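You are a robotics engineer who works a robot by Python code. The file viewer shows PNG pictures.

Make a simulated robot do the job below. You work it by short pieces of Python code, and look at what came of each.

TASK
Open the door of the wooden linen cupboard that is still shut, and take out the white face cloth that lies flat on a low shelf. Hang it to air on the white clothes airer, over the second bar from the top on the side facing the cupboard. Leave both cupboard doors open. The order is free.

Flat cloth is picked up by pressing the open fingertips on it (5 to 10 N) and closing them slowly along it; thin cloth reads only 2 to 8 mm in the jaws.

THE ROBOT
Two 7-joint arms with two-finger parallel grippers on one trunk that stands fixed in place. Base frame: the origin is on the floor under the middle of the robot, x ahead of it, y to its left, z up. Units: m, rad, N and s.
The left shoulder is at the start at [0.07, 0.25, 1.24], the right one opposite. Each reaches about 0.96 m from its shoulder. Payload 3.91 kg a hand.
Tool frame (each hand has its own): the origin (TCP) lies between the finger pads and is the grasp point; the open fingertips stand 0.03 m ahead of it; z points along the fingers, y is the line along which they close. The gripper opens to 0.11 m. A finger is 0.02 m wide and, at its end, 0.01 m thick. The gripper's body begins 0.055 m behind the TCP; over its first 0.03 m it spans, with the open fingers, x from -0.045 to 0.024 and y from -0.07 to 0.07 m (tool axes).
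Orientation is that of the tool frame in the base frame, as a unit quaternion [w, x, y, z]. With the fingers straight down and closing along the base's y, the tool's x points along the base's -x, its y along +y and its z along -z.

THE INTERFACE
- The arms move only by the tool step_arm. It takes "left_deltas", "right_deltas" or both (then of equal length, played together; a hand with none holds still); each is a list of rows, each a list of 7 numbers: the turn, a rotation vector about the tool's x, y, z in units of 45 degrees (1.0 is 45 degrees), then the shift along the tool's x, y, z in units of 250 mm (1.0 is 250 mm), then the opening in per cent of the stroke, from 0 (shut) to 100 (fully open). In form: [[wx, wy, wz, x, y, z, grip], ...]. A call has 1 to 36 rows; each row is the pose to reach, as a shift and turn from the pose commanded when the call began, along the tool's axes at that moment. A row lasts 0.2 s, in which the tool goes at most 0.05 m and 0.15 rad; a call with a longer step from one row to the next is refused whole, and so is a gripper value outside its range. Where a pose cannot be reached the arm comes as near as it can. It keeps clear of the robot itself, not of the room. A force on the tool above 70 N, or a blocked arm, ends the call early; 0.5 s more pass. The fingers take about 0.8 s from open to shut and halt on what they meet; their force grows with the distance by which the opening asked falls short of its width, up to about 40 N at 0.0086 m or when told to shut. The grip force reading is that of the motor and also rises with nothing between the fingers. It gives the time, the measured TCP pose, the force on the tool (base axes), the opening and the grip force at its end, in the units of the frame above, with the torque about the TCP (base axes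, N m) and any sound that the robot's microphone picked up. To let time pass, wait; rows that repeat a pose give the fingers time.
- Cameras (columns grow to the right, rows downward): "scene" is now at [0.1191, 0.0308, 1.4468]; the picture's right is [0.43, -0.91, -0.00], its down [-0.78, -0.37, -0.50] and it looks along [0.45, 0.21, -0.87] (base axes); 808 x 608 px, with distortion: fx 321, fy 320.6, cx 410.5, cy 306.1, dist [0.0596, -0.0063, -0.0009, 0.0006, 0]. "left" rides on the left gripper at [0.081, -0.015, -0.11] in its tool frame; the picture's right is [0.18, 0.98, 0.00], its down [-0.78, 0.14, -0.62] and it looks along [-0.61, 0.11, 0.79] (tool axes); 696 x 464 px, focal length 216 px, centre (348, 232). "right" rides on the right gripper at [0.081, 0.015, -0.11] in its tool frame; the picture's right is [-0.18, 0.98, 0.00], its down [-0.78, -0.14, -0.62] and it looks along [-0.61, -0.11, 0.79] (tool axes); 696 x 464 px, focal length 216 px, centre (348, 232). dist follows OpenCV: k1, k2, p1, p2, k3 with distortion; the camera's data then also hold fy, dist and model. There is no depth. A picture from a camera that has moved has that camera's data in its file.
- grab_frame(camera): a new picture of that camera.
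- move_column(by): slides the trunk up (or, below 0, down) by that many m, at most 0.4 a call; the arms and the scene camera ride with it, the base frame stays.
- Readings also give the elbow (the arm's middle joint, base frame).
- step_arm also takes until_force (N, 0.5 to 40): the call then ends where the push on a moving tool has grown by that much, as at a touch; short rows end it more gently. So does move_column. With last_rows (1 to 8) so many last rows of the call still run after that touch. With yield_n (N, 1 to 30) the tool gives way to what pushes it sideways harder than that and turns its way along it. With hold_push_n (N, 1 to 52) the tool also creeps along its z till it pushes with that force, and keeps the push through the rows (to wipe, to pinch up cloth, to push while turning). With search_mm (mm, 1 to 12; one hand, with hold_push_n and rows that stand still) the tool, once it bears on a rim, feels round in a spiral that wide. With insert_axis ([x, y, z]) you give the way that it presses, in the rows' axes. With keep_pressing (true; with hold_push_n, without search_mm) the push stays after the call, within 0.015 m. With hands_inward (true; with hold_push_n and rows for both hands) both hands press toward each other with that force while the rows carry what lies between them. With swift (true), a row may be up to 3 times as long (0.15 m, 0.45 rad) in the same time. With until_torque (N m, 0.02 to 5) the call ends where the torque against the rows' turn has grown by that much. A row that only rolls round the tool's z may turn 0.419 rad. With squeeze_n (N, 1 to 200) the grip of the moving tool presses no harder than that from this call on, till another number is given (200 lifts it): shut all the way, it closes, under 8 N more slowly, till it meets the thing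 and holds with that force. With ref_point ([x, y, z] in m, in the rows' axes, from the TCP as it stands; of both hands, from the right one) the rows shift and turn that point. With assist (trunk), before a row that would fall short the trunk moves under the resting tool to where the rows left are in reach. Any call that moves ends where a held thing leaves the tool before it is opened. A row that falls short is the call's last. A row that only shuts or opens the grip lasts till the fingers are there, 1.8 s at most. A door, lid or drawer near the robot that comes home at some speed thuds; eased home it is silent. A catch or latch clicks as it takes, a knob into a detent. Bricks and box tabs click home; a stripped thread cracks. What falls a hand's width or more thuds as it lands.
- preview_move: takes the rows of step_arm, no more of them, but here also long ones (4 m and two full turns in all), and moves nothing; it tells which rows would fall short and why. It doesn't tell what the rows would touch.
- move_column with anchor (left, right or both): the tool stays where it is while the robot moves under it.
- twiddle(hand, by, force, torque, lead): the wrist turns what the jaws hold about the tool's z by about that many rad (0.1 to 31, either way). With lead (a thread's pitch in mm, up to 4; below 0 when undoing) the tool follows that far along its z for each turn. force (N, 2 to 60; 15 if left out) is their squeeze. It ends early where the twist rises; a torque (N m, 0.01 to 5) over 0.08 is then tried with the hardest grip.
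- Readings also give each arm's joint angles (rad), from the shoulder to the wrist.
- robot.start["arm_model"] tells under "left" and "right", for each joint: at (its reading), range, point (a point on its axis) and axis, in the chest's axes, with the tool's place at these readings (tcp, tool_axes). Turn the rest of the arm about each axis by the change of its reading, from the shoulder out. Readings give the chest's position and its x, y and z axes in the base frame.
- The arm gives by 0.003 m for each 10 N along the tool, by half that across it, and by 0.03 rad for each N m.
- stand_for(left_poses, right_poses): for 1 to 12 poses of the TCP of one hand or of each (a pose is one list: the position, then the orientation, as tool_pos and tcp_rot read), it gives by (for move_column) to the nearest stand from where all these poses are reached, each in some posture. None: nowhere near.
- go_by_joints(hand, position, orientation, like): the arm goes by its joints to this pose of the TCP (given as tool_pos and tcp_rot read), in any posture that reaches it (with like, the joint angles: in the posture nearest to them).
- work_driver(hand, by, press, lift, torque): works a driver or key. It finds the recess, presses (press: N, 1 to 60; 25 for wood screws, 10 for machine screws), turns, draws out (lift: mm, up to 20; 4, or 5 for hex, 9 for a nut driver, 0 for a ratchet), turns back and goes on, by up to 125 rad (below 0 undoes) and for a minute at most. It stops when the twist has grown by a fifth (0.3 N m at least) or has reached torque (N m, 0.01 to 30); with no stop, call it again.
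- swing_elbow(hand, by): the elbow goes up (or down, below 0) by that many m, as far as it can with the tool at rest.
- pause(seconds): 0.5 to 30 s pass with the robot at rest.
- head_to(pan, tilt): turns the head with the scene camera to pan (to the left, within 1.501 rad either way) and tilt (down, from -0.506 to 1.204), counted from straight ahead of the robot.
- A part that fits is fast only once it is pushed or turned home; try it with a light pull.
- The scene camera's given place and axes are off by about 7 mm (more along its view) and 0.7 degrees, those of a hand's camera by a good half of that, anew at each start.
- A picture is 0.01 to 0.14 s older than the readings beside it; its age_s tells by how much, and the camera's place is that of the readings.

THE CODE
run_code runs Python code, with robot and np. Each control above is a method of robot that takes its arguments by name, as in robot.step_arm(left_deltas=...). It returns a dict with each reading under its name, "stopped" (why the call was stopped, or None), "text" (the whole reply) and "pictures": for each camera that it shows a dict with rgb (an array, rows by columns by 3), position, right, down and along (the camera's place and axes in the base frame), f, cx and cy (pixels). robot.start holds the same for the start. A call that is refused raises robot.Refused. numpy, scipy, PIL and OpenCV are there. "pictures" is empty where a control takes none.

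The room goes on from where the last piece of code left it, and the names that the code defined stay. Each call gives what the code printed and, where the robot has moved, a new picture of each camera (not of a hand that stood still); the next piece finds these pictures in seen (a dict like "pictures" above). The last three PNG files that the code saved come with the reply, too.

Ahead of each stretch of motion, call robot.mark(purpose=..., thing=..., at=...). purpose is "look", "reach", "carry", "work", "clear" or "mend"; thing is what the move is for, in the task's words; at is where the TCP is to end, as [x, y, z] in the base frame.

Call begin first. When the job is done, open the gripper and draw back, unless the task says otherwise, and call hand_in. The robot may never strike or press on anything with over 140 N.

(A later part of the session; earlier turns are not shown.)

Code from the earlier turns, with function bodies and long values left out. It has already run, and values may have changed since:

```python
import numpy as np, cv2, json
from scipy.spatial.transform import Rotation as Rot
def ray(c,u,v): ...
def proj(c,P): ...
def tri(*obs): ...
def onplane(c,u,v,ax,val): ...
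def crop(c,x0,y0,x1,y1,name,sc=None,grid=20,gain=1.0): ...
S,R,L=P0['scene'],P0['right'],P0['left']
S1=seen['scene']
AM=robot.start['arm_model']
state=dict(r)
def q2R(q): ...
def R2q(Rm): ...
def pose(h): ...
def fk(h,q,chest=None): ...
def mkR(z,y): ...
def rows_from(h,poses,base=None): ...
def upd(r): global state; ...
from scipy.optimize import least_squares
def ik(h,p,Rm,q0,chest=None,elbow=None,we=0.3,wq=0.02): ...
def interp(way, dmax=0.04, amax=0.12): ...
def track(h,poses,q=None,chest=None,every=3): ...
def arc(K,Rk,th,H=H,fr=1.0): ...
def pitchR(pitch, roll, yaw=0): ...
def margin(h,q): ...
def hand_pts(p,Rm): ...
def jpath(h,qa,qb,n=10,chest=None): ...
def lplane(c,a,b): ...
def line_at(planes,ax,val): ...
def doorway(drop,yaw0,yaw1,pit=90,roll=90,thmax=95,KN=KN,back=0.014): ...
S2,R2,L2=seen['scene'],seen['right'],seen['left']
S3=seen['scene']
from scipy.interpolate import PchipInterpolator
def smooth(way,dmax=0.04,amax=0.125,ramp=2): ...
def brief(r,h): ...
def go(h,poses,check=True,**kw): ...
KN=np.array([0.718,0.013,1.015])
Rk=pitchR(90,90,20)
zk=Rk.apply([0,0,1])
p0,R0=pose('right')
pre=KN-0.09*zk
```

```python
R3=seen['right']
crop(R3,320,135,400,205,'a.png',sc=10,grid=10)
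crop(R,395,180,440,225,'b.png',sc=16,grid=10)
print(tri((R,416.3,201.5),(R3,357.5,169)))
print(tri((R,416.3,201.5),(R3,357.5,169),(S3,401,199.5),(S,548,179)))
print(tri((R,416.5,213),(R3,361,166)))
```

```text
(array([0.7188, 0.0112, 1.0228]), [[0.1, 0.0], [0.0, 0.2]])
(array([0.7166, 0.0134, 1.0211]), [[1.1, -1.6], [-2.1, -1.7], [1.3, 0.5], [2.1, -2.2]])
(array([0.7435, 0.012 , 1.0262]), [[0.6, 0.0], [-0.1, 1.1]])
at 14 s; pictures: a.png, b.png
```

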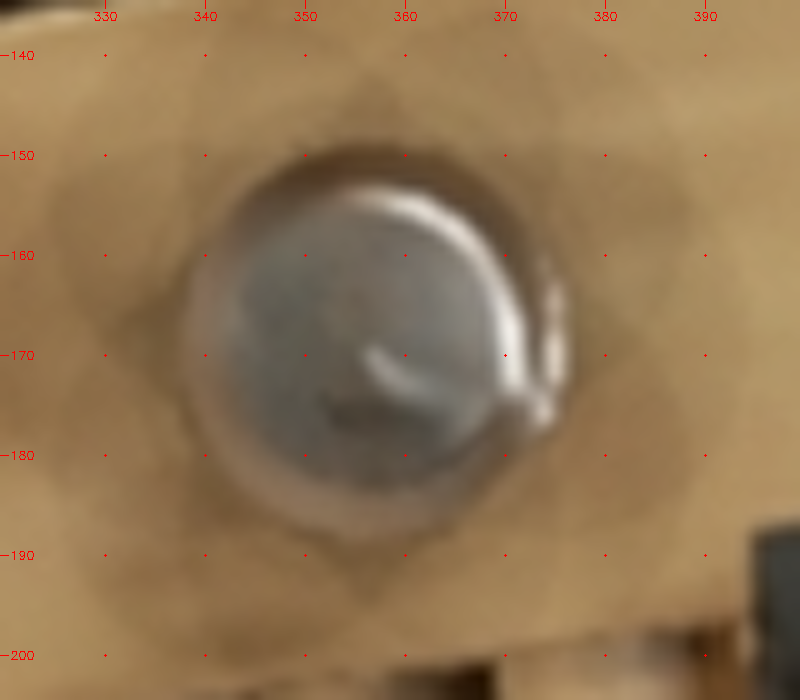

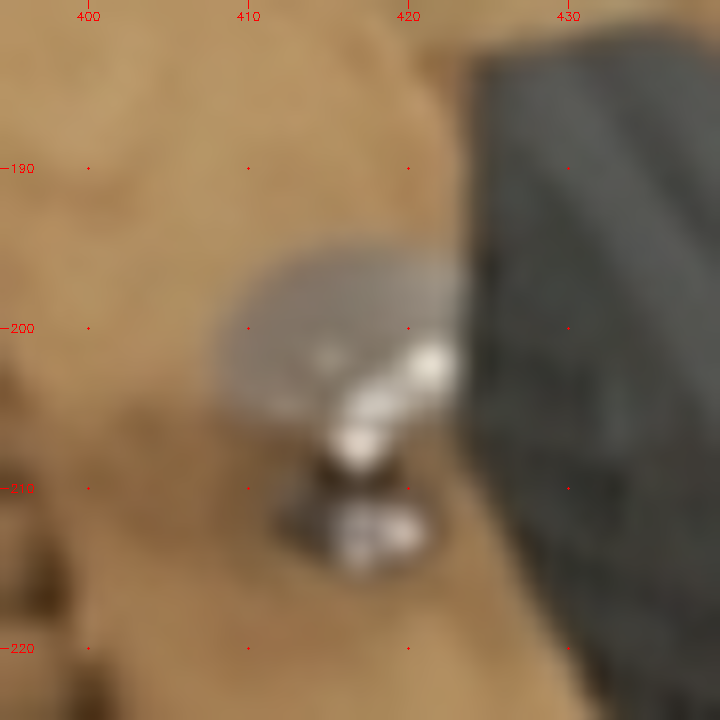

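```python
KN=np.array([0.7185,0.0115,1.0222]); back=0.015
p0,R0=pose('right')
G=KN-back*zk
robot.mark(purpose="reach",thing="knob of the shut cupboard door",at=G.tolist())
ps=smooth([(p0,R0,65),(G-0.03*zk,Rk,60),(G,Rk,55)],dmax=0.025)+[(G,Rk,55),(G,Rk,0)]
r=go('right',ps)
```

```text
stopped None t 15.7
  tool_pos [0.7039, 0.0046, 1.026]
  tcp_rot [0.405, 0.402, 0.58, 0.582]
  force [0.0, -0.1, 8.0]
  wrist_torque [0.01, 0.0, -0.03]
  grip_width 0.0337
  finger_force 39.9
  joint angles [1.712, 0.426, -1.25, 1.749, -2.74, 1.056, -0.398]
  elbow [0.4359, -0.3976, 0.8984]
  right joints allow a turn about the tool's z of [3.84, -4.014]
  chest position [0.0013, 0.0004, 0.8373]
at 16 s; pictures: scene, right
```

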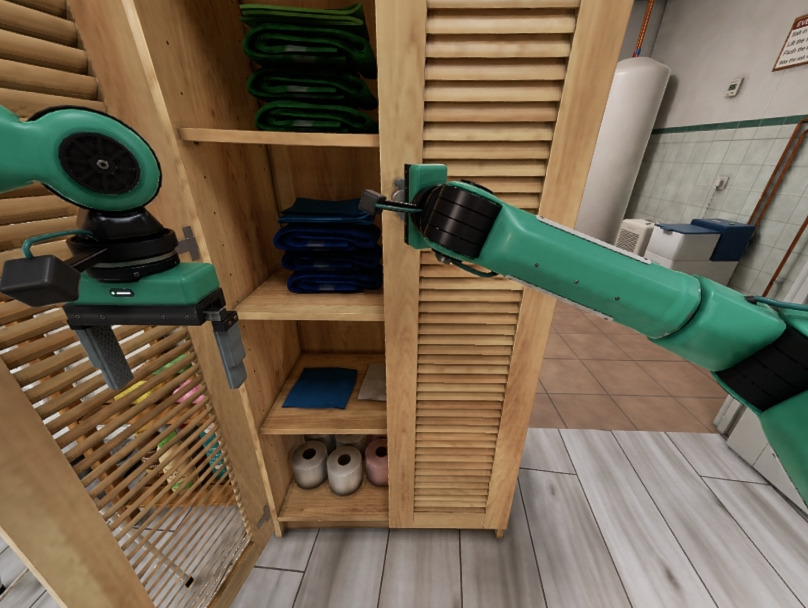

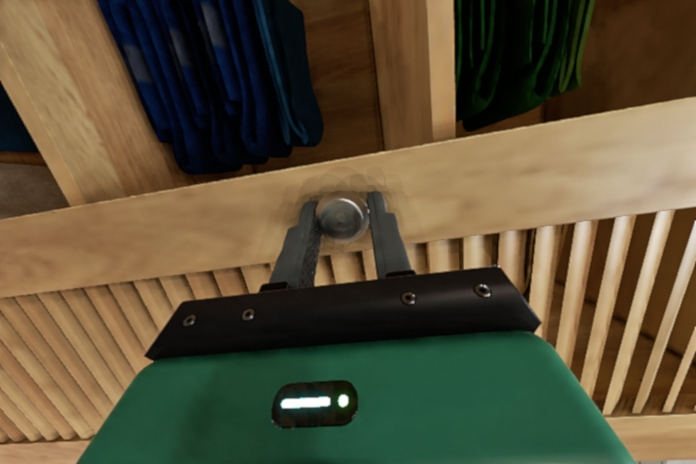

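```python
H=np.array([0.748,-0.303,0.0])
KN=np.array([0.7185,0.0105,1.026])
def doorpose(t,KN=KN,H=H):
    Q=Rot.from_rotvec([0,0,np.radians(t)]); Rt=pitchR(90,90,20+50*t/95)
    return (H+Q.apply(KN-H)-back*Rt.apply([0,0,1]),Rt,0)
ts=[0.7,2,4,7,11,15,19.5,24,28.5,33,37,41,44,45]
ps=[doorpose(t) for t in ts]
robot.mark(purpose="work",thing="shut cupboard door",at=doorpose(92)[0].tolist())
rows=rows_from('right',ps,base=(G,Rk))
print(robot.preview_move(right_deltas=rows)['text'])
r=upd(robot.step_arm(right_deltas=rows,yield_n=8)); brief(r,'right'); print(ps[-1][0],R2q(ps[-1][1]))
```

```text
every row is in reach
stopped None t 18.9
  tool_pos [0.4909, -0.1107, 1.0265]
  tcp_rot [0.277, 0.278, 0.651, 0.65]
  force [-6.8, 6.3, -0.1]
  wrist_torque [0.09, -0.03, 0.32]
  grip_width 0.0335
  finger_force 40.0
  joint angles [1.681, 0.995, -1.023, 2.335, -2.194, 0.789, -0.579]
  elbow [0.3009, -0.5774, 0.8718]
  right joints allow a turn about the tool's z of [4.712, -3.316]
  chest position [0.0015, 0.0016, 0.8379]
[ 0.49461501 -0.11254192  1.026     ] [0.27808130520306273, 0.2780813052030627, 0.6501313618773988, 0.6501313618773987]
at 19 s; pictures: scene, right
```

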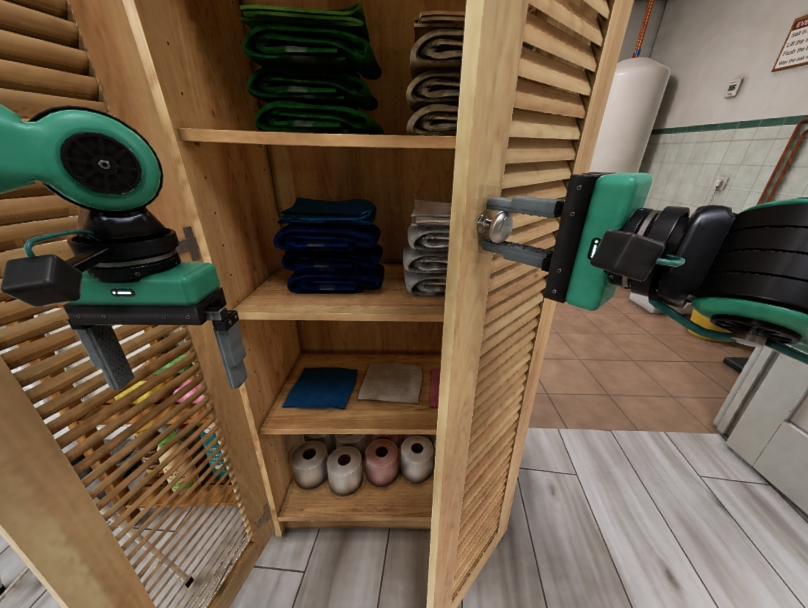

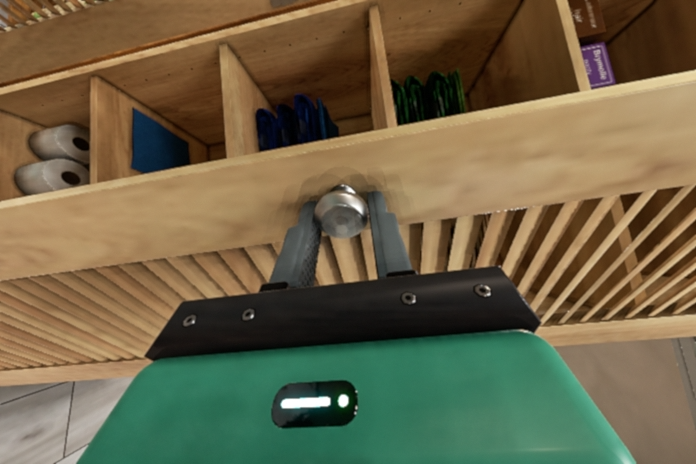

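```python
p1,R1=pose('right')
H2=np.array([0.741,-0.303,0])
K45=p1+back*R1.apply([0,0,1])+np.array([-0.001,0.001,0])
def doorpose2(t):
    Q=Rot.from_rotvec([0,0,np.radians(t-45)]); Rt=pitchR(90,90,43.7+(t-45)*0.62)
    return (H2+Q.apply(K45-H2)-back*Rt.apply([0,0,1]),Rt,0)
ts=[46.5,49.5,53.5,58,62.5,67,71.5,76,80,84,87,89.5,91,92]
ps=[doorpose2(t) for t in ts]
robot.mark(purpose="work",thing="shut cupboard door",at=ps[-1][0].tolist())
r=go('right',ps,yield_n=8); print(ps[-1][0])
```

```text
stopped None t 22.1
  tool_pos [0.43, -0.3562, 1.0269]
  tcp_rot [0.098, 0.095, 0.702, 0.699]
  force [11.3, 2.2, -1.9]
  wrist_torque [0.73, -0.23, 0.04]
  grip_width 0.0335
  finger_force 39.7
  joint angles [1.414, 1.616, -0.874, 1.969, -0.138, 0.976, -2.543]
  elbow [0.0716, -0.6516, 0.8514]
  right joints allow a turn about the tool's z of [5.585, -0.349]
  chest position [0.0021, -0.0006, 0.838]
[ 0.42374597 -0.35414637  1.02647217]
at 22 s; pictures: scene, right
```

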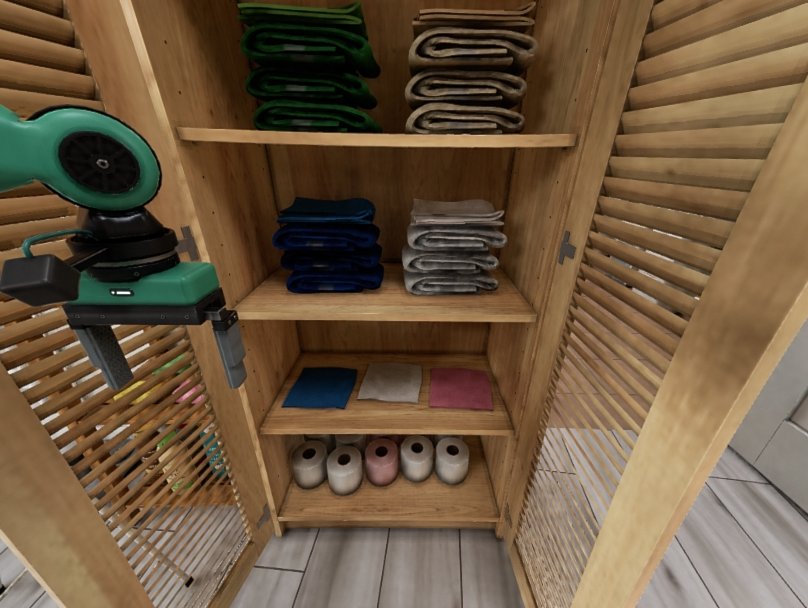

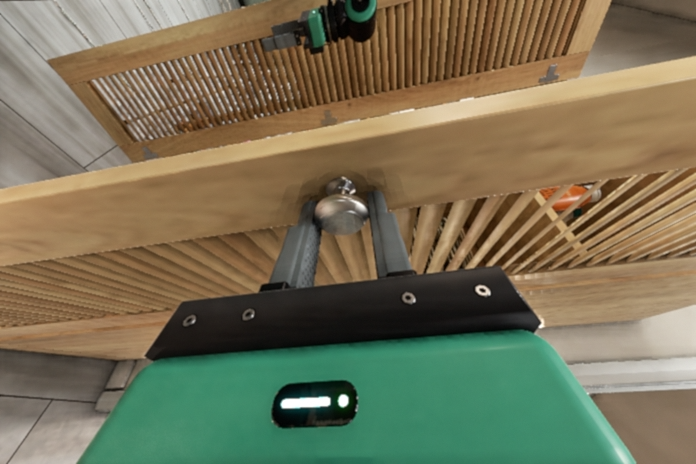

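```python
S4=seen['scene']
bars={'n2':[(S1,(390,304),(510,283)),(S2,(387,104),(553,100.5))],
'f2':[(S1,(422,251),(484,243)),(S2,(384,96),(511,95))],
'n3':[(S1,(402,350.5),(499,329.5)),(S2,(394,223),(528,208))],
'f3':[(S1,(402,330),(488,313)),(S2,(394,210),(510,198))]}
for k,v in bars.items():
    pl=[lplane(*a) for a in v]; print(k,line_at(pl,0,0.1)[0],line_at(pl,0,0.5)[0])
print('n2 near end',onplane(S2,262,102.5,1,0.70),'f2 near end',onplane(S2,265,95,1,0.90),'f2 far end',tri((S2,511,95),(S1,486,242.7)))
print('near post',onplane(S2,231,0,1,0.65))
for nm,uv in dict(grey_top_r=(424,215),grey_bot_r=(420,290),grey_bot_l=(391,291),blue_tl=(490,208),blue_bl=(484,274),blue_br=(513,276),blue_tr=(528,203)).items(): print(nm,onplane(S1,*uv,1,0.64))
crop(S4,340,345,440,445,'a.png',sc=10,grid=10,gain=1.3)
crop(S2,380,190,540,470,'b.png',sc=4)
for uv in ((358,399.5),(418,402.5),(421,365),(368.5,362.5)): print(onplane(S4,*uv,2,0.44))
```

```text
n2 [0.1   0.712 1.053] [0.5   0.711 1.048]
f2 [0.1   0.972 1.056] [0.5   0.965 1.051]
n3 [0.1   0.79  0.822] [0.5   0.79  0.816]
f3 [0.1   0.89  0.818] [0.5   0.887 0.814]
n2 near end [0.0574 0.7    1.055 ] f2 near end [0.0574 0.9    1.0573] f2 far end (array([0.6419, 0.9615, 1.0488]), [[-1.2, -0.0], [0.9, 0.1]])
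near post [0.0531 0.65   1.1529]
grey_top_r [0.2942 0.64   1.2847]
grey_bot_r [0.2888 0.64   1.1231]
grey_bot_l [0.2249 0.64   1.1333]
blue_tl [0.4317 0.64   1.2826]
blue_bl [0.4404 0.64   1.1348]
blue_br [0.5183 0.64   1.1154]
blue_tr [0.5172 0.64   1.2829]
[0.8782 0.1514 0.44  ]
[ 0.8651 -0.023   0.44  ]
[ 1.0433 -0.0372  0.44  ]
[1.0581 0.142  0.44  ]
at 22 s; pictures: a.png, b.png
```

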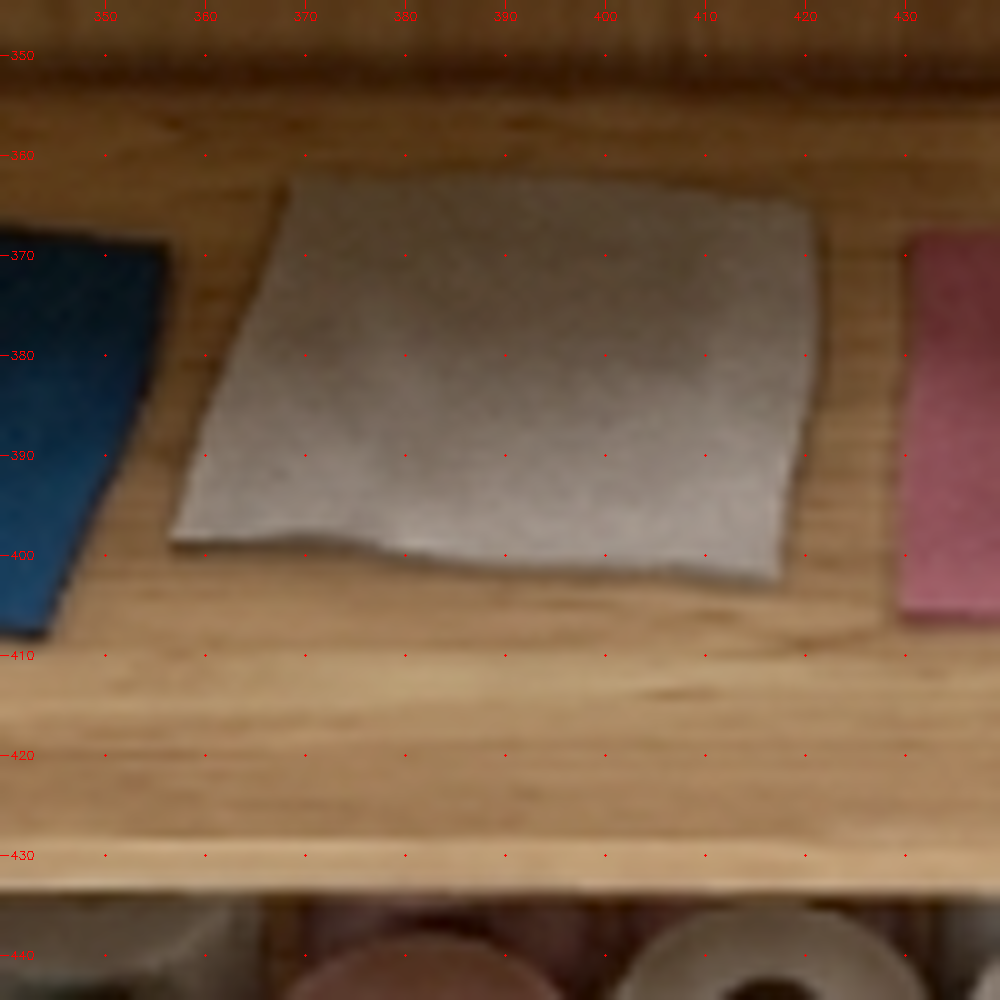

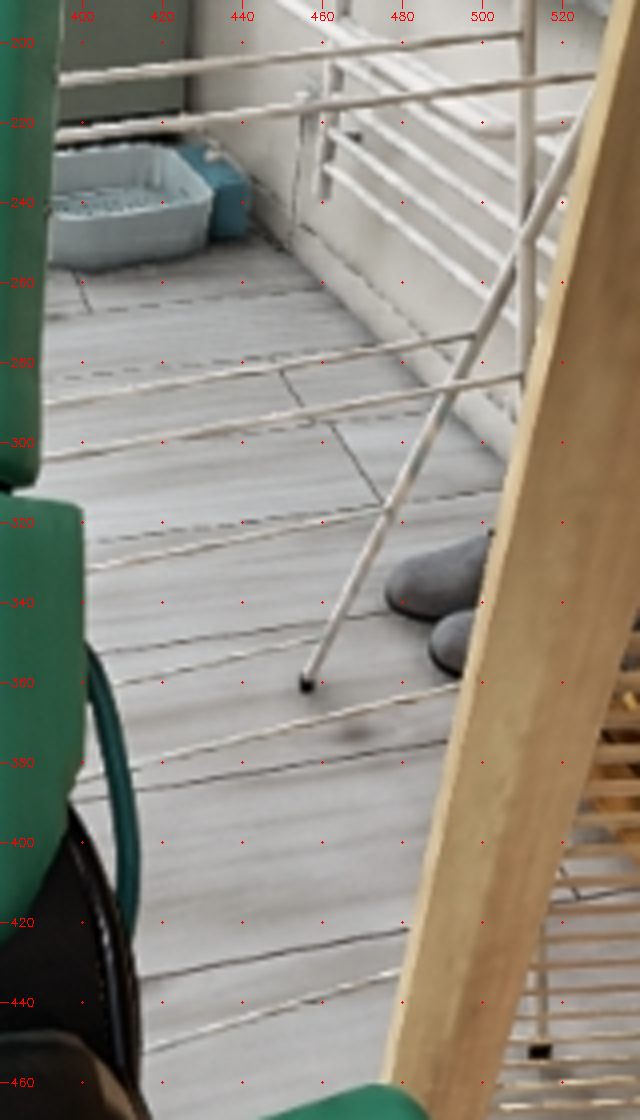

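```python
p1,R1=pose('right'); z1=R1.apply([0,0,1])
end=p1-0.11*z1+np.array([-0.02,0,0])
robot.mark(purpose="clear",thing="knob of the cupboard door",at=end.tolist())
ps=[(p1,R1,65)]+smooth([(p1,R1,65),(p1-0.05*z1,R1,75),(end,R1,90)],dmax=0.03)
r=go('right',ps)
```

```text
stopped None t 26.1
  tool_pos [0.3785, -0.4601, 1.0286]
  tcp_rot [0.096, 0.091, 0.704, 0.698]
  force [0.9, 1.3, 0.2]
  wrist_torque [0.02, 0.02, -0.03]
  grip_width 0.0987
  finger_force 0.1
  joint angles [1.41, 1.805, -0.922, 1.812, 0.009, 1.285, -2.662]
  elbow [-0.0049, -0.6425, 0.8603]
  right joints allow a turn about the tool's z of [6.283, -0.349]
  chest position [0.0019, 0.0001, 0.838]
at 26 s; pictures: scene, right
```

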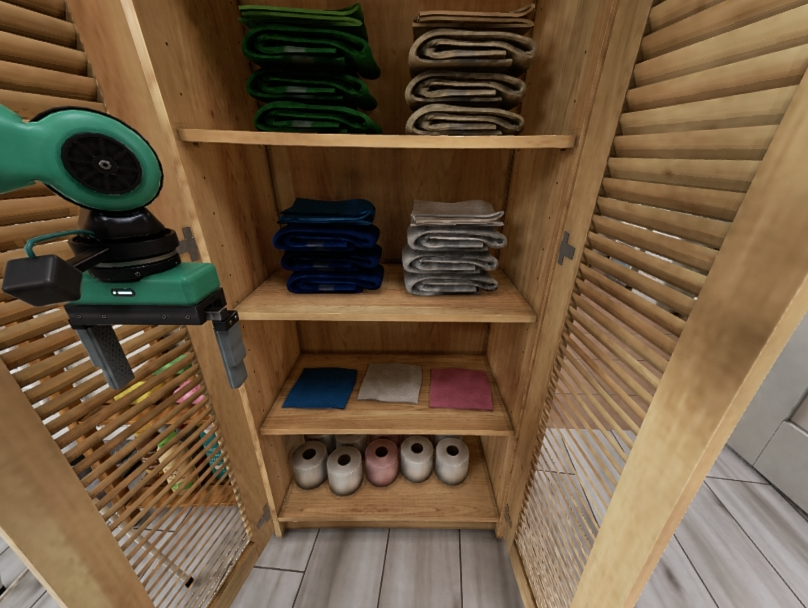

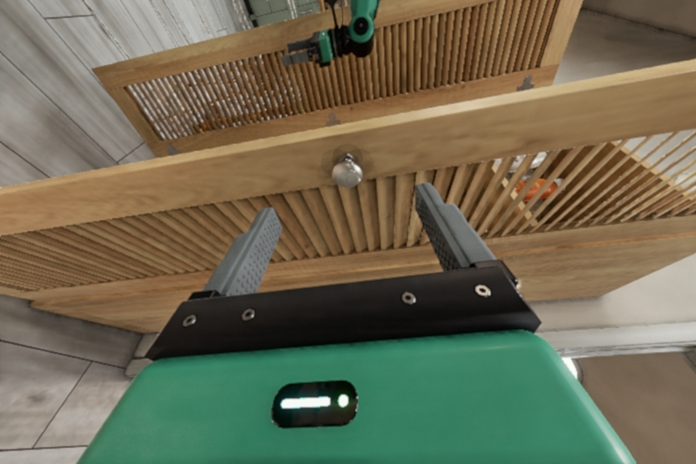

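```python
def fkf(h,q,chest):
    m=AM[h]; Rm=np.eye(3); t=np.zeros(3); pts=[]
    for i in range(7):
        p=Rm@m['point'][i]+t; a=Rm@m['axis'][i]; pts.append(p)
        Q=cv2.Rodrigues(a/np.linalg.norm(a)*(q[i]-m['at'][i]))[0]
        Rm=Q@Rm; t=Q@(t-p)+p
    return Rm@m['tcp']+t+chest, Rm@np.array(m['tool_axes']).T, np.array(pts)+chest
HS=np.array([[0,0.05,0.015,0.017],[0,-0.05,0.015,0.017],[0,0.055,-0.025,0.02],[0,-0.055,-0.025,0.02],
  [-0.01,0.05,-0.085,0.038],[-0.01,-0.05,-0.085,0.038],[-0.01,0,-0.085,0.038],[0,0,-0.135,0.045],[0.09,-0.015,-0.118,0.03]])
def spheres(h,q,chest):
    t,T,pts=fkf(h,q,chest); sh,el,wr=pts[1],pts[3],pts[5]
    out=[np.r_[sh+(el-sh)*s,0.06] for s in (0.4,0.6,0.8)]+[np.r_[el,0.07]]+[np.r_[el+(wr-el)*s,r_] for s,r_ in ((0.2,0.06),(0.4,0.05),(0.6,0.047),(0.8,0.045))]+[np.r_[wr,0.058]]
    return np.vstack([out,np.c_[t+HS[:,:3]@T.T,HS[:,3]]]),t,T,pts
def dseg(P,a,b):
    a=np.array(a,float);b=np.array(b,float);s=np.clip((P-a)@(b-a)/((b-a)@(b-a)),0,1);return np.linalg.norm(P-a-np.outer(s,b-a),axis=1)
def dbox(P,lo,hi):
    d=np.maximum(np.array(lo)-P,P-np.array(hi));return np.linalg.norm(np.maximum(d,0),axis=1)+np.minimum(d.max(1),0)
def ny(z): return 0.711+(1.05-z)*0.34
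def envd(Sp,chest):
    P=Sp[:,:3];r_=Sp[:,3];D={}
    D['doorL']=dseg(P[:,:2],(0.745,0.405),(0.385,0.472))-0.012-r_
    D['doorR']=dseg(P[:,:2],(0.745,-0.30),(0.39,-0.31))-0.012-r_
    segs=[((0.055,ny(z),z),(0.645,ny(z),z)) for z in (1.283,1.05,0.82)]+[((0.055,1.68-ny(z),z),(0.645,1.68-ny(z),z)) for z in (1.283,1.05,0.82,0.55,0.33,0.1)]
    for x in (0.055,0.645): segs+=[((x,ny(1.283),1.283),(x,ny(0),0)),((x,1.68-ny(1.283),1.283),(x,1.68-ny(0),0))]
    D['airer']=np.min([dseg(P,a,b) for a,b in segs],0)-0.007-r_
    D['towel']=np.minimum(dbox(P,(0.15,0.615,1.12),(0.295,0.65,1.29)),dbox(P,(0.43,0.615,1.115),(0.58,0.65,1.29)))-r_
    D['cup']=np.min([dbox(P,(0.76,-0.3,0.755),(1.15,0.4,0.785)),dbox(P,(0.76,-0.3,0.415),(1.15,0.4,0.44)),dbox(P,(0.76,0.378,0),(1.15,0.4,2)),dbox(P,(0.76,-0.3,1.1),(1.15,0.4,1.125))],0)-r_
    bd=np.minimum(dbox(P,np.array([-0.12,-0.17,-0.2])+chest,np.array([0.155,0.17,0.3])+chest),dbox(P,(-0.15,-0.11,0),(0.10,0.11,chest[2])))-r_
    D['body']=bd[3:]
    D['floor']=P[:,2]-r_
    return D
def clear(h,q,chest):
    Sp,t,T,pts=spheres(h,q,chest); return {k:round(float(v.min()),3) for k,v in envd(Sp,chest).items()},t,T,pts
print('base edge',onplane(L,305,28,2,0.1),onplane(L,305,28,2,0.3),tri((L,305,28),(L2,290,15)))
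print('chest corner',tri((S,168,275),(S1,478,462)))
CH=np.array([0.002,0,0.68])
qL=np.array(state['left_joint angles']); print(qL,clear('left',qL,CH)[0])
Rp=pitchR(30,0,-6); zp=Rp.apply([0,0,1]); tip=np.array([0.895,0.062,0.44]); Pp=tip-0.03*zp
for el in ([0.43,0.16,0.5],[0.45,0.26,0.55],[0.45,0.3,0.66]):
    q,e,a,pts=ik('left',Pp,Rp,[1.2,0,0.3,0.7,0,-1.2,0],chest=CH,elbow=np.array(el),we=1)
    print(q.round(2),round(e,4),pts[3].round(2),clear('left',q,CH)[0])
```

```text
base edge [0.2654 0.0214 0.1   ] [0.2791 0.0536 0.3   ] (array([ 0.2429, -0.0288, -0.215 ]), [[0.1, -0.2], [-0.1, 0.3]])
chest corner (array([0.1498, 0.1695, 1.3209]), [[-1.1, 4.0], [2.8, -2.4]])
[-0.241  2.468  0.611  2.035  2.44  -1.365  0.768] {'doorL': 0.08, 'doorR': 0.453, 'airer': 0.153, 'towel': 0.112, 'cup': 0.283, 'body': 0.164, 'floor': 0.706}
[ 1.17 -0.23 -0.08  0.67 -0.08 -1.33  0.13] 0.0008 [0.43 0.16 0.55] {'doorL': 0.217, 'doorR': 0.282, 'airer': 0.524, 'towel': 0.576, 'cup': -0.003, 'body': 0.207, 'floor': 0.437}
[ 1.26 -0.02 -0.77  0.67  0.55 -1.27  0.38] 0.0007 [0.45 0.23 0.57] {'doorL': 0.145, 'doorR': 0.282, 'airer': 0.475, 'towel': 0.55, 'cup': -0.003, 'body': 0.232, 'floor': 0.437}
[ 1.49  0.08 -1.53  0.67  1.23 -1.07  0.56] 0.0007 [0.47 0.26 0.65] {'doorL': 0.109, 'doorR': 0.282, 'airer': 0.468, 'towel': 0.514, 'cup': -0.002, 'body': 0.253, 'floor': 0.438}
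at 26 s; pictures: none, as the robot has not moved
```

```python
from scipy.optimize import minimize
CH=np.array([0.002,0,0.72])
lo,hi=np.array(AM['left']['range']).T
def pathstats(qa,qb,n=12,chest=None):
    chest=CH if chest is None else chest
    cs=[];ts=[]
    for s_ in np.linspace(0,1,n+1):
        Sp,t,T,pts=spheres('left',qa*(1-s_)+qb*s_,chest); D=envd(Sp,chest)
        cs.append([D['doorL'].min(),D['airer'].min(),D['towel'].min(),D['body'].min(),D['cup'].min(),D['doorR'].min()]);ts.append(t)
    ts=np.array(ts); dev=dseg(ts,ts[0],ts[-1]+1e-6).max(); sink=min(ts[0,2],ts[-1,2])-ts[:,2].min()
    return np.array(cs),dev,sink,ts
def cost1(qe):
    cs,dev,sink,ts=pathstats(qL,qe,10)
    t,T,pts=fkf('left',qe,CH)
    c=100*(np.maximum(0.06-cs,0)**2).sum()+100*max(dev-0.15,0)**2+100*max(sink-0.03,0)**2
    c+=0.3*np.sum((t-[0.5,0.12,0.6])**2)+0.02*np.sum((T-Rp.as_matrix())**2)+10*max(qe[1]-0.9,0)**2+10*max(0.42-pts[3][2],0)**2+0.3*max(abs(qe[4])-1.5,0)**2
    return c
import time
t0=time.time()
for q0 in ([0.0,0.7,-0.3,2.2,0.5,-1.5,0.5],[-0.6,0.7,0.2,2.4,0.5,-1.5,0.5]):
    s_=minimize(cost1,q0,method='L-BFGS-B',bounds=list(zip(lo+0.1,hi-0.08)),options=dict(maxiter=25))
    cs,dev,sink,ts=pathstats(qL,s_.x); t,T,pts=fkf('left',s_.x,CH)
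    print(s_.x.round(2),round(s_.fun,3),'min clear',cs.min(0).round(3),'dev',round(dev,2),'sink',round(sink,2),'tcp',t.round(2),'z',T[:,2].round(2),'y',T[:,1].round(2),'el',pts[3].round(2),time.time()-t0)
```

```text
[-0.26  0.92  2.22  2.43  1.84 -1.91  0.71] 0.196 min clear [0.064 0.072 0.081 0.128 0.29  0.453] dev 0.11 sink 0.0 tcp [0.12 0.53 0.83] z [ 0.97  0.2  -0.12] y [-0.24  0.87 -0.43] el [-0.    0.58  0.5 ] 5.199702262878418
[-1.05  0.95 -0.09  2.43  0.35 -1.64  0.94] 3.839 min clear [-0.047  0.079  0.086  0.135  0.253  0.453] dev 0.19 sink 0.0 tcp [0.06 0.4  0.26] z [-0.3  0.3 -0.9] y [-0.11  0.93  0.35] el [-0.13  0.57  0.59] 13.379705429077148
at 26 s; pictures: none, as the robot has not moved
```

```python
def cost2(x):
    qm,qe=x[:7],x[7:]
    c=0
    for qa,qb in ((qL,qm),(qm,qe)):
        cs,dev,sink,ts=pathstats(qa,qb,7)
        c+=100*(np.maximum(0.065-cs,0)**2).sum()+100*max(dev-0.14,0)**2+100*max(sink-0.02,0)**2
        c+=0.3*np.linalg.norm(np.diff(ts,axis=0),axis=1).sum()+0.005*np.sum((qa-qb)**2)
    t,T,pts=fkf('left',qe,CH)
    c+=3*np.sum((t-[0.55,0.1,0.58])**2)+0.1*np.sum((T-Rp.as_matrix())**2)+10*max(qe[1]-0.7,0)**2+10*max(0.42-pts[3][2],0)**2+0.3*max(abs(qe[4])-1.7,0)**2
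    return c
t0=time.time()
for x0 in ([-0.2,1.2,-0.3,2.4,1.8,-1.4,0.8, 0.7,0.3,-0.8,1.8,0.9,-1.7,0.8],[0.3,1.5,-0.5,2.4,2.0,-1.0,0.8, 1.2,0.3,-1.3,1.8,1.4,-1.7,1.2]):
    s_=minimize(cost2,x0,method='L-BFGS-B',bounds=list(zip(lo+0.1,hi-0.08))*2,options=dict(maxiter=25))
    print(round(s_.fun,3),time.time()-t0)
    for qa,qb in ((qL,s_.x[:7]),(s_.x[:7],s_.x[7:])):
        cs,dev,sink,ts=pathstats(qa,qb); t,T,pts=fkf('left',qb,CH)
        print(' ',qb.round(2).tolist(),'min clear',cs.min(0).round(3),'dev',round(dev,2),'sink',round(sink,2),'tcp',t.round(2),'z',T[:,2].round(2),'y',T[:,1].round(2),'el',pts[3].round(2))
```

```text
0.391 13.167896509170532
  [0.48, 1.95, 0.2, 2.43, 2.3, -0.8, 0.78] min clear [0.078 0.075 0.077 0.103 0.29  0.453] dev 0.03 sink 0.0 tcp [0.36 0.24 0.82] z [ 0.54 -0.59 -0.6 ] y [ 0.28  0.8  -0.53] el [0.01 0.62 0.87]
  [0.46, 0.4, -0.48, 2.43, 0.42, -1.88, 0.71] min clear [0.04  0.069 0.201 0.103 0.249 0.371] dev 0.1 sink 0.0 tcp [0.48 0.14 0.54] z [ 0.64 -0.2  -0.74] y [ 0.16  0.98 -0.13] el [0.25 0.4  0.4 ]
0.4 24.052406549453735
  [0.44, 1.96, 0.23, 2.43, 2.27, -0.8, 0.84] min clear [0.079 0.074 0.077 0.101 0.29  0.453] dev 0.03 sink 0.0 tcp [0.37 0.24 0.82] z [ 0.54 -0.57 -0.61] y [ 0.24  0.81 -0.54] el [0.02 0.62 0.87]
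  [0.47, 0.38, -0.48, 2.43, 0.41, -1.89, 0.88] min clear [0.04  0.068 0.197 0.101 0.253 0.368] dev 0.1 sink 0.0 tcp [0.49 0.14 0.54] z [ 0.65 -0.21 -0.74] y [ 0.03  0.97 -0.24] el [0.26 0.39 0.4 ]
at 26 s; pictures: none, as the robot has not moved
```

```python
def cost3(x):
    qm,qe=x[:7],x[7:]
    c=0
    for qa,qb,n in ((qL,qm,6),(qm,qe,12)):
        cs,dev,sink,ts=pathstats(qa,qb,n)
        c+=400*(np.maximum(0.075-cs,0)**2).sum()+100*max(dev-0.14,0)**2+100*max(sink-0.02,0)**2
        c+=0.3*np.linalg.norm(np.diff(ts,axis=0),axis=1).sum()+0.005*np.sum((qa-qb)**2)
    t,T,pts=fkf('left',qe,CH)
    c+=3*np.sum((t-[0.5,0.08,0.58])**2)+0.1*np.sum((T-Rp.as_matrix())**2)+10*max(qe[1]-0.7,0)**2+10*max(0.42-pts[3][2],0)**2+0.3*max(abs(qe[4])-1.7,0)**2
    return c
s_=minimize(cost3,[0.48,1.95,0.2,2.43,2.3,-0.8,0.78,0.46,0.4,-0.55,2.43,0.42,-1.88,0.71],method='L-BFGS-B',bounds=list(zip(lo+0.14,hi-0.1))*2,options=dict(maxiter=40))
qm,qe=s_.x[:7],s_.x[7:]
for qa,qb in ((qL,qm),(qm,qe)):
    cs,dev,sink,ts=pathstats(qa,qb,20); t,T,pts=fkf('left',qb,CH)
    print(' ',qb.round(2).tolist(),'min clear',cs.min(0).round(3),'dev',round(dev,2),'sink',round(sink,2))
    jpath('left',qa,qb,6,chest=CH)
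```

```text
[1.58, 2.1, -0.13, 2.41, 2.48, -1.01, 1.43] min clear [0.08  0.118 0.08  0.075 0.29  0.453] dev 0.05 sink 0.0
0.0 tcp [0.43 0.24 0.78] z [ 0. -0. -1.] wr [0.43 0.24 0.97] el [0.16 0.49 1.03] hand min [0.32 0.17 0.75] max [0.48 0.31 0.89]
0.2 tcp [0.4  0.27 0.84] z [ 0.22 -0.06 -0.97] wr [0.36 0.28 1.02] el [0.07 0.51 1.02] hand min [0.26 0.2  0.8 ] max [0.44 0.35 0.92]
0.3 tcp [0.36 0.29 0.88] z [ 0.43 -0.13 -0.89] wr [0.28 0.32 1.05] el [-0.02  0.53  0.99] hand min [0.21 0.22 0.84] max [0.39 0.38 0.97]
0.5 tcp [0.32 0.3  0.92] z [ 0.61 -0.21 -0.77] wr [0.2  0.34 1.06] el [-0.08  0.55  0.94] hand min [0.16 0.24 0.86] max [0.35 0.4  1.01]
0.7 tcp [0.27 0.31 0.94] z [ 0.74 -0.3  -0.6 ] wr [0.13 0.36 1.05] el [-0.12  0.57  0.88] hand min [0.11 0.25 0.88] max [0.31 0.4  1.04]
0.8 tcp [0.23 0.3  0.95] z [ 0.83 -0.39 -0.41] wr [0.07 0.38 1.03] el [-0.14  0.58  0.81] hand min [0.08 0.25 0.89] max [0.26 0.4  1.05]
1.0 tcp [0.19 0.29 0.96] z [ 0.85 -0.48 -0.21] wr [0.03 0.39 1.  ] el [-0.13  0.6   0.74] hand min [0.04 0.25 0.9 ] max [0.22 0.39 1.05]
  [-0.41, -0.0, 0.02, 2.41, 0.83, -0.86, -0.1] min clear [0.037 0.079 0.202 0.068 0.252 0.386] dev 0.15 sink 0.0
0.0 tcp [0.19 0.29 0.96] z [ 0.85 -0.48 -0.21] wr [0.03 0.39 1.  ] el [-0.13  0.6   0.74] hand min [0.04 0.25 0.9 ] max [0.22 0.39 1.05]
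0.2 tcp [0.3  0.27 0.92] z [ 0.72 -0.61 -0.32] wr [0.16 0.39 0.98] el [0.01 0.64 0.76] hand min [0.14 0.21 0.86] max [0.34 0.38 1.02]
0.3 tcp [0.39 0.24 0.85] z [ 0.58 -0.75 -0.32] wr [0.27 0.38 0.92] el [0.14 0.64 0.69] hand min [0.23 0.17 0.78] max [0.43 0.34 0.95]
0.5 tcp [0.44 0.2  0.76] z [ 0.5  -0.83 -0.22] wr [0.35 0.36 0.81] el [0.2  0.6  0.56] hand min [0.3  0.14 0.68] max [0.5  0.3  0.85]
0.7 tcp [0.47 0.17 0.66] z [ 0.54 -0.84 -0.1 ] wr [0.37 0.33 0.68] el [0.16 0.51 0.43] hand min [0.33 0.11 0.56] max [0.53 0.27 0.75]
0.8 tcp [0.47 0.15 0.56] z [ 0.67 -0.74 -0.06] wr [0.34 0.29 0.57] el [0.06 0.39 0.34] hand min [0.32 0.1  0.45] max [0.52 0.26 0.64]
1.0 tcp [0.43 0.15 0.45] z [ 0.82 -0.54 -0.19] wr [0.27 0.25 0.48] el [-0.07  0.25  0.35] hand min [0.27 0.09 0.36] max [0.47 0.25 0.53]
at 26 s; pictures: none, as the robot has not moved
```

```python
def res3(x):
    qm,qe=x[:7],x[7:]; out=[]
    for qa,qb,n in ((qL,qm,8),(qm,qe,8)):
        cs,dev,sink,ts=pathstats(qa,qb,n)
        out+=[30*np.maximum(0.07-cs,0).ravel(),[10*max(dev-0.13,0),10*max(sink-0.02,0)],1.5*np.diff(ts,axis=0).ravel(),0.07*(qa-qb)]
    t,T,pts=fkf('left',qe,CH)
    out+=[2*(t-[0.52,0.1,0.58]),0.3*(T-Rp.as_matrix()).ravel(),[3*max(qe[1]-0.6,0),5*max(0.44-pts[3][2],0),0.5*max(abs(qe[4])-1.5,0)]]
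    return np.concatenate(out)
l2=np.tile(lo+0.15,2);h2=np.tile(hi-0.07,2)
for x0 in ([0.0,1.5,-0.5,2.43,1.6,-0.9,0.7, 0.6,0.3,-0.7,2.3,0.6,-1.7,0.7],[0.5,1.5,-0.9,2.43,1.6,-0.9,0.7, 0.9,0.3,-1.0,2.2,1.0,-1.7,0.9]):
  s_=least_squares(res3,x0,bounds=(l2,h2),max_nfev=30)
  qm,qe=s_.x[:7],s_.x[7:]; print('cost',s_.cost)
  for qa,qb in ((qL,qm),(qm,qe)):
    cs,dev,sink,ts=pathstats(qa,qb,20)
    print(' ',qb.round(2).tolist(),'min clear',cs.min(0).round(3),'dev',round(dev,2),'sink',round(sink,2))
    jpath('left',qa,qb,4,chest=CH)
```

```text
cost 1.6957267331657042
  [-0.16, 2.2, 0.31, 2.44, 1.77, -0.52, 0.89] min clear [0.067 0.094 0.079 0.15  0.278 0.453] dev 0.03 sink 0.0
0.0 tcp [0.43 0.24 0.78] z [ 0. -0. -1.] wr [0.43 0.24 0.97] el [0.16 0.49 1.03] hand min [0.32 0.17 0.75] max [0.48 0.31 0.89]
0.2 tcp [0.45 0.26 0.74] z [ 0.17 -0.05 -0.98] wr [0.42 0.27 0.93] el [0.15 0.51 1.01] hand min [0.32 0.19 0.71] max [0.48 0.33 0.83]
0.5 tcp [0.46 0.26 0.71] z [ 0.31 -0.13 -0.94] wr [0.4  0.28 0.89] el [0.14 0.53 0.99] hand min [0.31 0.19 0.68] max [0.49 0.34 0.79]
0.8 tcp [0.46 0.25 0.69] z [ 0.43 -0.25 -0.87] wr [0.37 0.3  0.86] el [0.13 0.55 0.98] hand min [0.3  0.18 0.65] max [0.48 0.33 0.78]
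1.0 tcp [0.44 0.23 0.68] z [ 0.49 -0.4  -0.77] wr [0.35 0.31 0.82] el [0.12 0.57 0.95] hand min [0.28 0.16 0.63] max [0.48 0.32 0.77]
  [0.66, 0.0, -0.66, 2.44, 0.1, -1.31, 0.84] min clear [0.034 0.071 0.104 0.102 0.218 0.197] dev 0.1 sink 0.07
0.0 tcp [0.44 0.23 0.68] z [ 0.49 -0.4  -0.77] wr [0.35 0.31 0.82] el [0.12 0.57 0.95] hand min [0.28 0.16 0.63] max [0.48 0.32 0.77]
0.2 tcp [0.46 0.29 0.65] z [ 0.66 -0.44 -0.61] wr [0.34 0.38 0.76] el [0.09 0.65 0.75] hand min [0.3  0.22 0.61] max [0.5  0.38 0.74]
0.5 tcp [0.5  0.25 0.61] z [ 0.76 -0.49 -0.43] wr [0.35 0.34 0.69] el [0.13 0.6  0.55] hand min [0.34 0.18 0.55] max [0.54 0.35 0.7 ]
0.8 tcp [0.52 0.11 0.64] z [ 0.8  -0.57 -0.21] wr [0.37 0.22 0.68] el [0.24 0.45 0.42] hand min [0.37 0.05 0.55] max [0.57 0.21 0.72]
1.0 tcp [ 0.46 -0.04  0.76] z [ 0.77 -0.63  0.07] wr [0.32 0.08 0.75] el [0.33 0.24 0.42] hand min [ 0.33 -0.1   0.64] max [0.52 0.06 0.83]
cost 1.0086719221133247
  [0.55, 1.52, 0.39, 2.44, 2.7, -0.88, 0.97] min clear [0.067 0.066 0.077 0.077 0.29  0.453] dev 0.02 sink 0.0
0.0 tcp [0.43 0.24 0.78] z [ 0. -0. -1.] wr [0.43 0.24 0.97] el [0.16 0.49 1.03] hand min [0.32 0.17 0.75] max [0.48 0.31 0.89]
0.2 tcp [0.4  0.25 0.81] z [ 0.14 -0.3  -0.94] wr [0.37 0.31 0.99] el [0.1  0.56 0.97] hand min [0.27 0.18 0.76] max [0.44 0.34 0.91]
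0.5 tcp [0.36 0.24 0.83] z [ 0.24 -0.58 -0.77] wr [0.31 0.36 0.98] el [0.06 0.61 0.89] hand min [0.23 0.17 0.77] max [0.39 0.34 0.93]
0.8 tcp [0.32 0.23 0.86] z [ 0.26 -0.81 -0.53] wr [0.27 0.38 0.96] el [0.06 0.64 0.8 ] hand min [0.18 0.16 0.79] max [0.35 0.32 0.96]
1.0 tcp [0.26 0.2  0.89] z [ 0.17 -0.95 -0.26] wr [0.23 0.38 0.94] el [0.09 0.65 0.72] hand min [0.13 0.16 0.82] max [0.31 0.31 0.98]
  [0.43, 0.25, -0.98, 2.44, -0.16, -1.84, 0.92] min clear [0.044 0.092 0.237 0.064 0.262 0.257] dev 0.12 sink 0.01
0.0 tcp [0.26 0.2  0.89] z [ 0.17 -0.95 -0.26] wr [0.23 0.38 0.94] el [0.09 0.65 0.72] hand min [0.13 0.16 0.82] max [0.31 0.31 0.98]
0.2 tcp [0.38 0.22 0.74] z [ 0.32 -0.82 -0.47] wr [0.32 0.38 0.83] el [0.16 0.62 0.61] hand min [0.24 0.16 0.67] max [0.42 0.32 0.84]
0.5 tcp [0.45 0.18 0.59] z [ 0.44 -0.61 -0.66] wr [0.37 0.3  0.72] el [0.21 0.56 0.5 ] hand min [0.3  0.11 0.54] max [0.48 0.28 0.69]
0.8 tcp [0.46 0.11 0.51] z [ 0.58 -0.37 -0.73] wr [0.35 0.18 0.64] el [0.24 0.46 0.42] hand min [0.3  0.04 0.46] max [0.5 0.2 0.6]
1.0 tcp [0.43 0.03 0.5 ] z [ 0.77 -0.16 -0.62] wr [0.28 0.06 0.62] el [0.24 0.33 0.37] hand min [ 0.27 -0.04  0.48] max [0.46 0.11 0.58]
at 26 s; pictures: none, as the robot has not moved
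```

```python
def fkb(h,Q,chest):
    m=AM[h];N=len(Q);Rm=np.tile(np.eye(3),(N,1,1));t=np.zeros((N,3));pts=[]
    for i in range(7):
        p0_=np.array(m['point'][i]);a=np.array(m['axis'][i]);a=a/np.linalg.norm(a)
        pts.append(Rm@p0_+t)
        Qm=Rot.from_rotvec(np.outer(Q[:,i]-m['at'][i],a)).as_matrix()
        t=t+np.einsum('nij,nj->ni',Rm,p0_-Qm@p0_);Rm=Rm@Qm
    return Rm@np.array(m['tcp'])+t+chest,Rm@np.array(m['tool_axes']).T,np.stack(pts,1)+chest
RAD=np.r_[[0.06]*3,0.07,0.06,0.05,0.047,0.045,0.058,HS[:,3]]
def clearb(Q,chest):
    t,T,pts=fkb('left',Q,chest);sh,el,wr=pts[:,1],pts[:,3],pts[:,5]
    P=np.concatenate([np.stack([sh+(el-sh)*s for s in (0.4,0.6,0.8,1)]+[el+(wr-el)*s for s in (0.2,0.4,0.6,0.8,1)],1),t[:,None]+np.einsum('nij,kj->nki',T,HS[:,:3])],1)
    N,K_=P.shape[:2];Sp=np.c_[P.reshape(-1,3),np.tile(RAD,N)]
    D=envd(Sp,chest);D['body']=np.r_[1,1,1,D['body']]
    out={k:v.reshape(N,K_) for k,v in D.items()};out['body'][:,:3]=1
    return {k:v.min(1) for k,v in out.items()},t,T,pts
def cem(cost,x0,sig,lo_,hi_,it=40,N=200,seed=0):
    rg=np.random.default_rng(seed);mu=np.array(x0,float);C=np.diag(np.array(sig,float)**2);best=(1e9,None)
    for k in range(it):
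        X=np.clip(rg.multivariate_normal(mu,C,N),lo_,hi_);c=cost(X);o=np.argsort(c)[:N//6]
        if c[o[0]]<best[0]:best=(c[o[0]],X[o[0]])
        d=X[o]-mu;C=0.6*C+0.4*(d.T@d)/len(o);mu=X[o].mean(0)
    return best
def costb(X):
    N=len(X);n=11;s=np.linspace(0,1,n)[None,:,None];c=np.zeros(N)
    for A,B in ((np.tile(qL,(N,1)),X[:,:7]),(X[:,:7],X[:,7:])):
        Q=(A[:,None]*(1-s)+B[:,None]*s).reshape(-1,7);D,t,T,pts=clearb(Q,CH);t=t.reshape(N,n,3)
        for k,w in (('doorL',0.075),('airer',0.065),('towel',0.06),('body',0.06),('cup',0.08),('doorR',0.1)):
            c+=30*np.maximum(w-D[k].reshape(N,n).min(1),0)
        d=t[:,-1]-t[:,0];u=np.clip(np.einsum('nkj,nj->nk',t-t[:,:1],d)/((d*d).sum(1)[:,None]+1e-9),0,1)
        dev=np.linalg.norm(t-t[:,:1]-u[...,None]*d[:,None],axis=2).max(1);sink=np.minimum(t[:,0,2],t[:,-1,2])-t[:,:,2].min(1)
        c+=10*np.maximum(dev-0.13,0)+10*np.maximum(sink-0.02,0)+np.linalg.norm(np.diff(t,axis=1),axis=2).sum(1)+0.05*np.linalg.norm(A-B,axis=1)
    te=t[:,-1];Te=T.reshape(N,n,3,3)[:,-1];el=pts.reshape(N,n,7,3)[:,-1,3]
    c+=1.0*np.linalg.norm(te-[0.75,0.08,0.55],axis=1)+0.2*np.linalg.norm((Te-Rp.as_matrix()).reshape(N,9),axis=1)+3*np.maximum(X[:,8]-0.6,0)+5*np.maximum(0.42-el[:,2],0)+0.5*np.maximum(np.abs(X[:,11])-1.5,0)
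    return c
t0=time.time();sols=[]
for sd,x0 in enumerate(([0.0,1.5,-0.6,2.43,1.6,-0.9,0.7, 0.6,0.3,-0.7,2.3,0.6,-1.7,0.7],[0.5,1.2,-1.0,2.43,1.6,-0.9,0.7, 1.0,0.2,-1.1,2.0,1.0,-1.6,0.9])):
  c,x=cem(costb,x0,[0.3]*14,l2,h2,it=50,N=150,seed=sd);sols.append(x);print('cost',c,time.time()-t0)
  for qa,qb in ((qL,x[:7]),(x[:7],x[7:])):
    cs,dev,sink,ts=pathstats(qa,qb,20)
    print(' ',qb.round(2).tolist(),'min clear',cs.min(0).round(3),'dev',round(dev,2),'sink',round(sink,2))
    jpath('left',qa,qb,4,chest=CH)
```

```text
cost 1.8104230351742494 9.775750160217285
  [0.36, 2.27, 0.01, 2.44, 2.34, -0.49, 0.67] min clear [0.076 0.104 0.079 0.124 0.29  0.453] dev 0.02 sink 0.01
0.0 tcp [0.43 0.24 0.78] z [ 0. -0. -1.] wr [0.43 0.24 0.97] el [0.16 0.49 1.03] hand min [0.32 0.17 0.75] max [0.48 0.31 0.89]
0.2 tcp [0.43 0.26 0.77] z [ 0.17 -0.11 -0.98] wr [0.4  0.28 0.96] el [0.11 0.51 1.02] hand min [0.3  0.19 0.73] max [0.46 0.34 0.87]
0.5 tcp [0.42 0.27 0.77] z [ 0.33 -0.23 -0.92] wr [0.36 0.31 0.94] el [0.07 0.52 1.01] hand min [0.28 0.2  0.72] max [0.45 0.35 0.85]
0.8 tcp [0.42 0.27 0.77] z [ 0.47 -0.35 -0.81] wr [0.33 0.33 0.92] el [0.03 0.54 0.99] hand min [0.27 0.19 0.72] max [0.43 0.36 0.86]
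1.0 tcp [0.41 0.26 0.77] z [ 0.59 -0.46 -0.66] wr [0.29 0.35 0.9 ] el [-0.01  0.56  0.97] hand min [0.25 0.19 0.72] max [0.43 0.36 0.87]
  [0.52, 0.59, -0.01, 2.44, 0.93, -1.86, 0.58] min clear [0.043 0.067 0.156 0.124 0.245 0.486] dev 0.04 sink 0.0
0.0 tcp [0.41 0.26 0.77] z [ 0.59 -0.46 -0.66] wr [0.29 0.35 0.9 ] el [-0.01  0.56  0.97] hand min [0.25 0.19 0.72] max [0.43 0.36 0.87]
0.2 tcp [0.4  0.28 0.73] z [ 0.52 -0.49 -0.7 ] wr [0.3  0.37 0.86] el [0.04 0.63 0.83] hand min [0.25 0.21 0.68] max [0.44 0.37 0.83]
0.5 tcp [0.43 0.29 0.69] z [ 0.56 -0.46 -0.69] wr [0.32 0.38 0.82] el [0.11 0.65 0.68] hand min [0.27 0.22 0.65] max [0.47 0.39 0.78]
0.8 tcp [0.46 0.28 0.66] z [ 0.63 -0.39 -0.67] wr [0.34 0.36 0.79] el [0.18 0.59 0.54] hand min [0.3  0.21 0.63] max [0.51 0.38 0.74]
1.0 tcp [0.49 0.26 0.63] z [ 0.67 -0.31 -0.67] wr [0.36 0.32 0.76] el [0.25 0.47 0.44] hand min [0.33 0.19 0.6 ] max [0.52 0.35 0.72]
cost 3.7221046797783646 20.30568027496338
  [-0.26, 1.31, -0.26, 2.44, 1.7, 0.16, 0.7] min clear [-0.016  0.073  0.081  0.114  0.256  0.453] dev 0.09 sink 0.0
0.0 tcp [0.43 0.24 0.78] z [ 0. -0. -1.] wr [0.43 0.24 0.97] el [0.16 0.49 1.03] hand min [0.32 0.17 0.75] max [0.48 0.31 0.89]
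0.2 tcp [0.47 0.29 0.69] z [ 0.2  -0.31 -0.93] wr [0.43 0.35 0.87] el [0.14 0.57 0.94] hand min [0.34 0.22 0.64] max [0.51 0.39 0.79]
0.5 tcp [0.48 0.3  0.61] z [ 0.39 -0.56 -0.73] wr [0.4  0.41 0.75] el [0.12 0.63 0.84] hand min [0.33 0.24 0.55] max [0.5  0.4  0.71]
0.8 tcp [0.46 0.27 0.56] z [ 0.56 -0.72 -0.41] wr [0.36 0.41 0.64] el [0.09 0.65 0.73] hand min [0.31 0.22 0.49] max [0.48 0.37 0.66]
1.0 tcp [0.43 0.22 0.56] z [ 0.69 -0.72  0.  ] wr [0.3  0.36 0.56] el [0.06 0.63 0.61] hand min [0.27 0.19 0.48] max [0.46 0.3  0.63]
  [0.38, 0.6, -0.34, 2.39, 0.67, -1.74, 0.66] min clear [0.075 0.098 0.433 0.109 0.241 0.404] dev 0.06 sink 0.02
0.0 tcp [0.43 0.22 0.56] z [ 0.69 -0.72  0.  ] wr [0.3  0.36 0.56] el [0.06 0.63 0.61] hand min [0.27 0.19 0.48] max [0.46 0.3  0.63]
0.2 tcp [0.42 0.18 0.54] z [ 0.53 -0.83 -0.18] wr [0.32 0.34 0.57] el [0.07 0.61 0.54] hand min [0.26 0.13 0.47] max [0.45 0.27 0.63]
0.5 tcp [0.43 0.17 0.51] z [ 0.47 -0.76 -0.44] wr [0.34 0.31 0.59] el [0.1  0.57 0.49] hand min [0.28 0.1  0.45] max [0.47 0.26 0.61]
0.8 tcp [0.46 0.18 0.5 ] z [ 0.51 -0.54 -0.67] wr [0.37 0.28 0.62] el [0.15 0.53 0.44] hand min [0.31 0.11 0.45] max [0.5  0.28 0.59]
1.0 tcp [0.49 0.21 0.51] z [ 0.56 -0.23 -0.8 ] wr [0.38 0.25 0.66] el [0.21 0.47 0.42] hand min [0.33 0.14 0.48] max [0.52 0.29 0.6 ]
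at 26 s; pictures: none, as the robot has not moved
```

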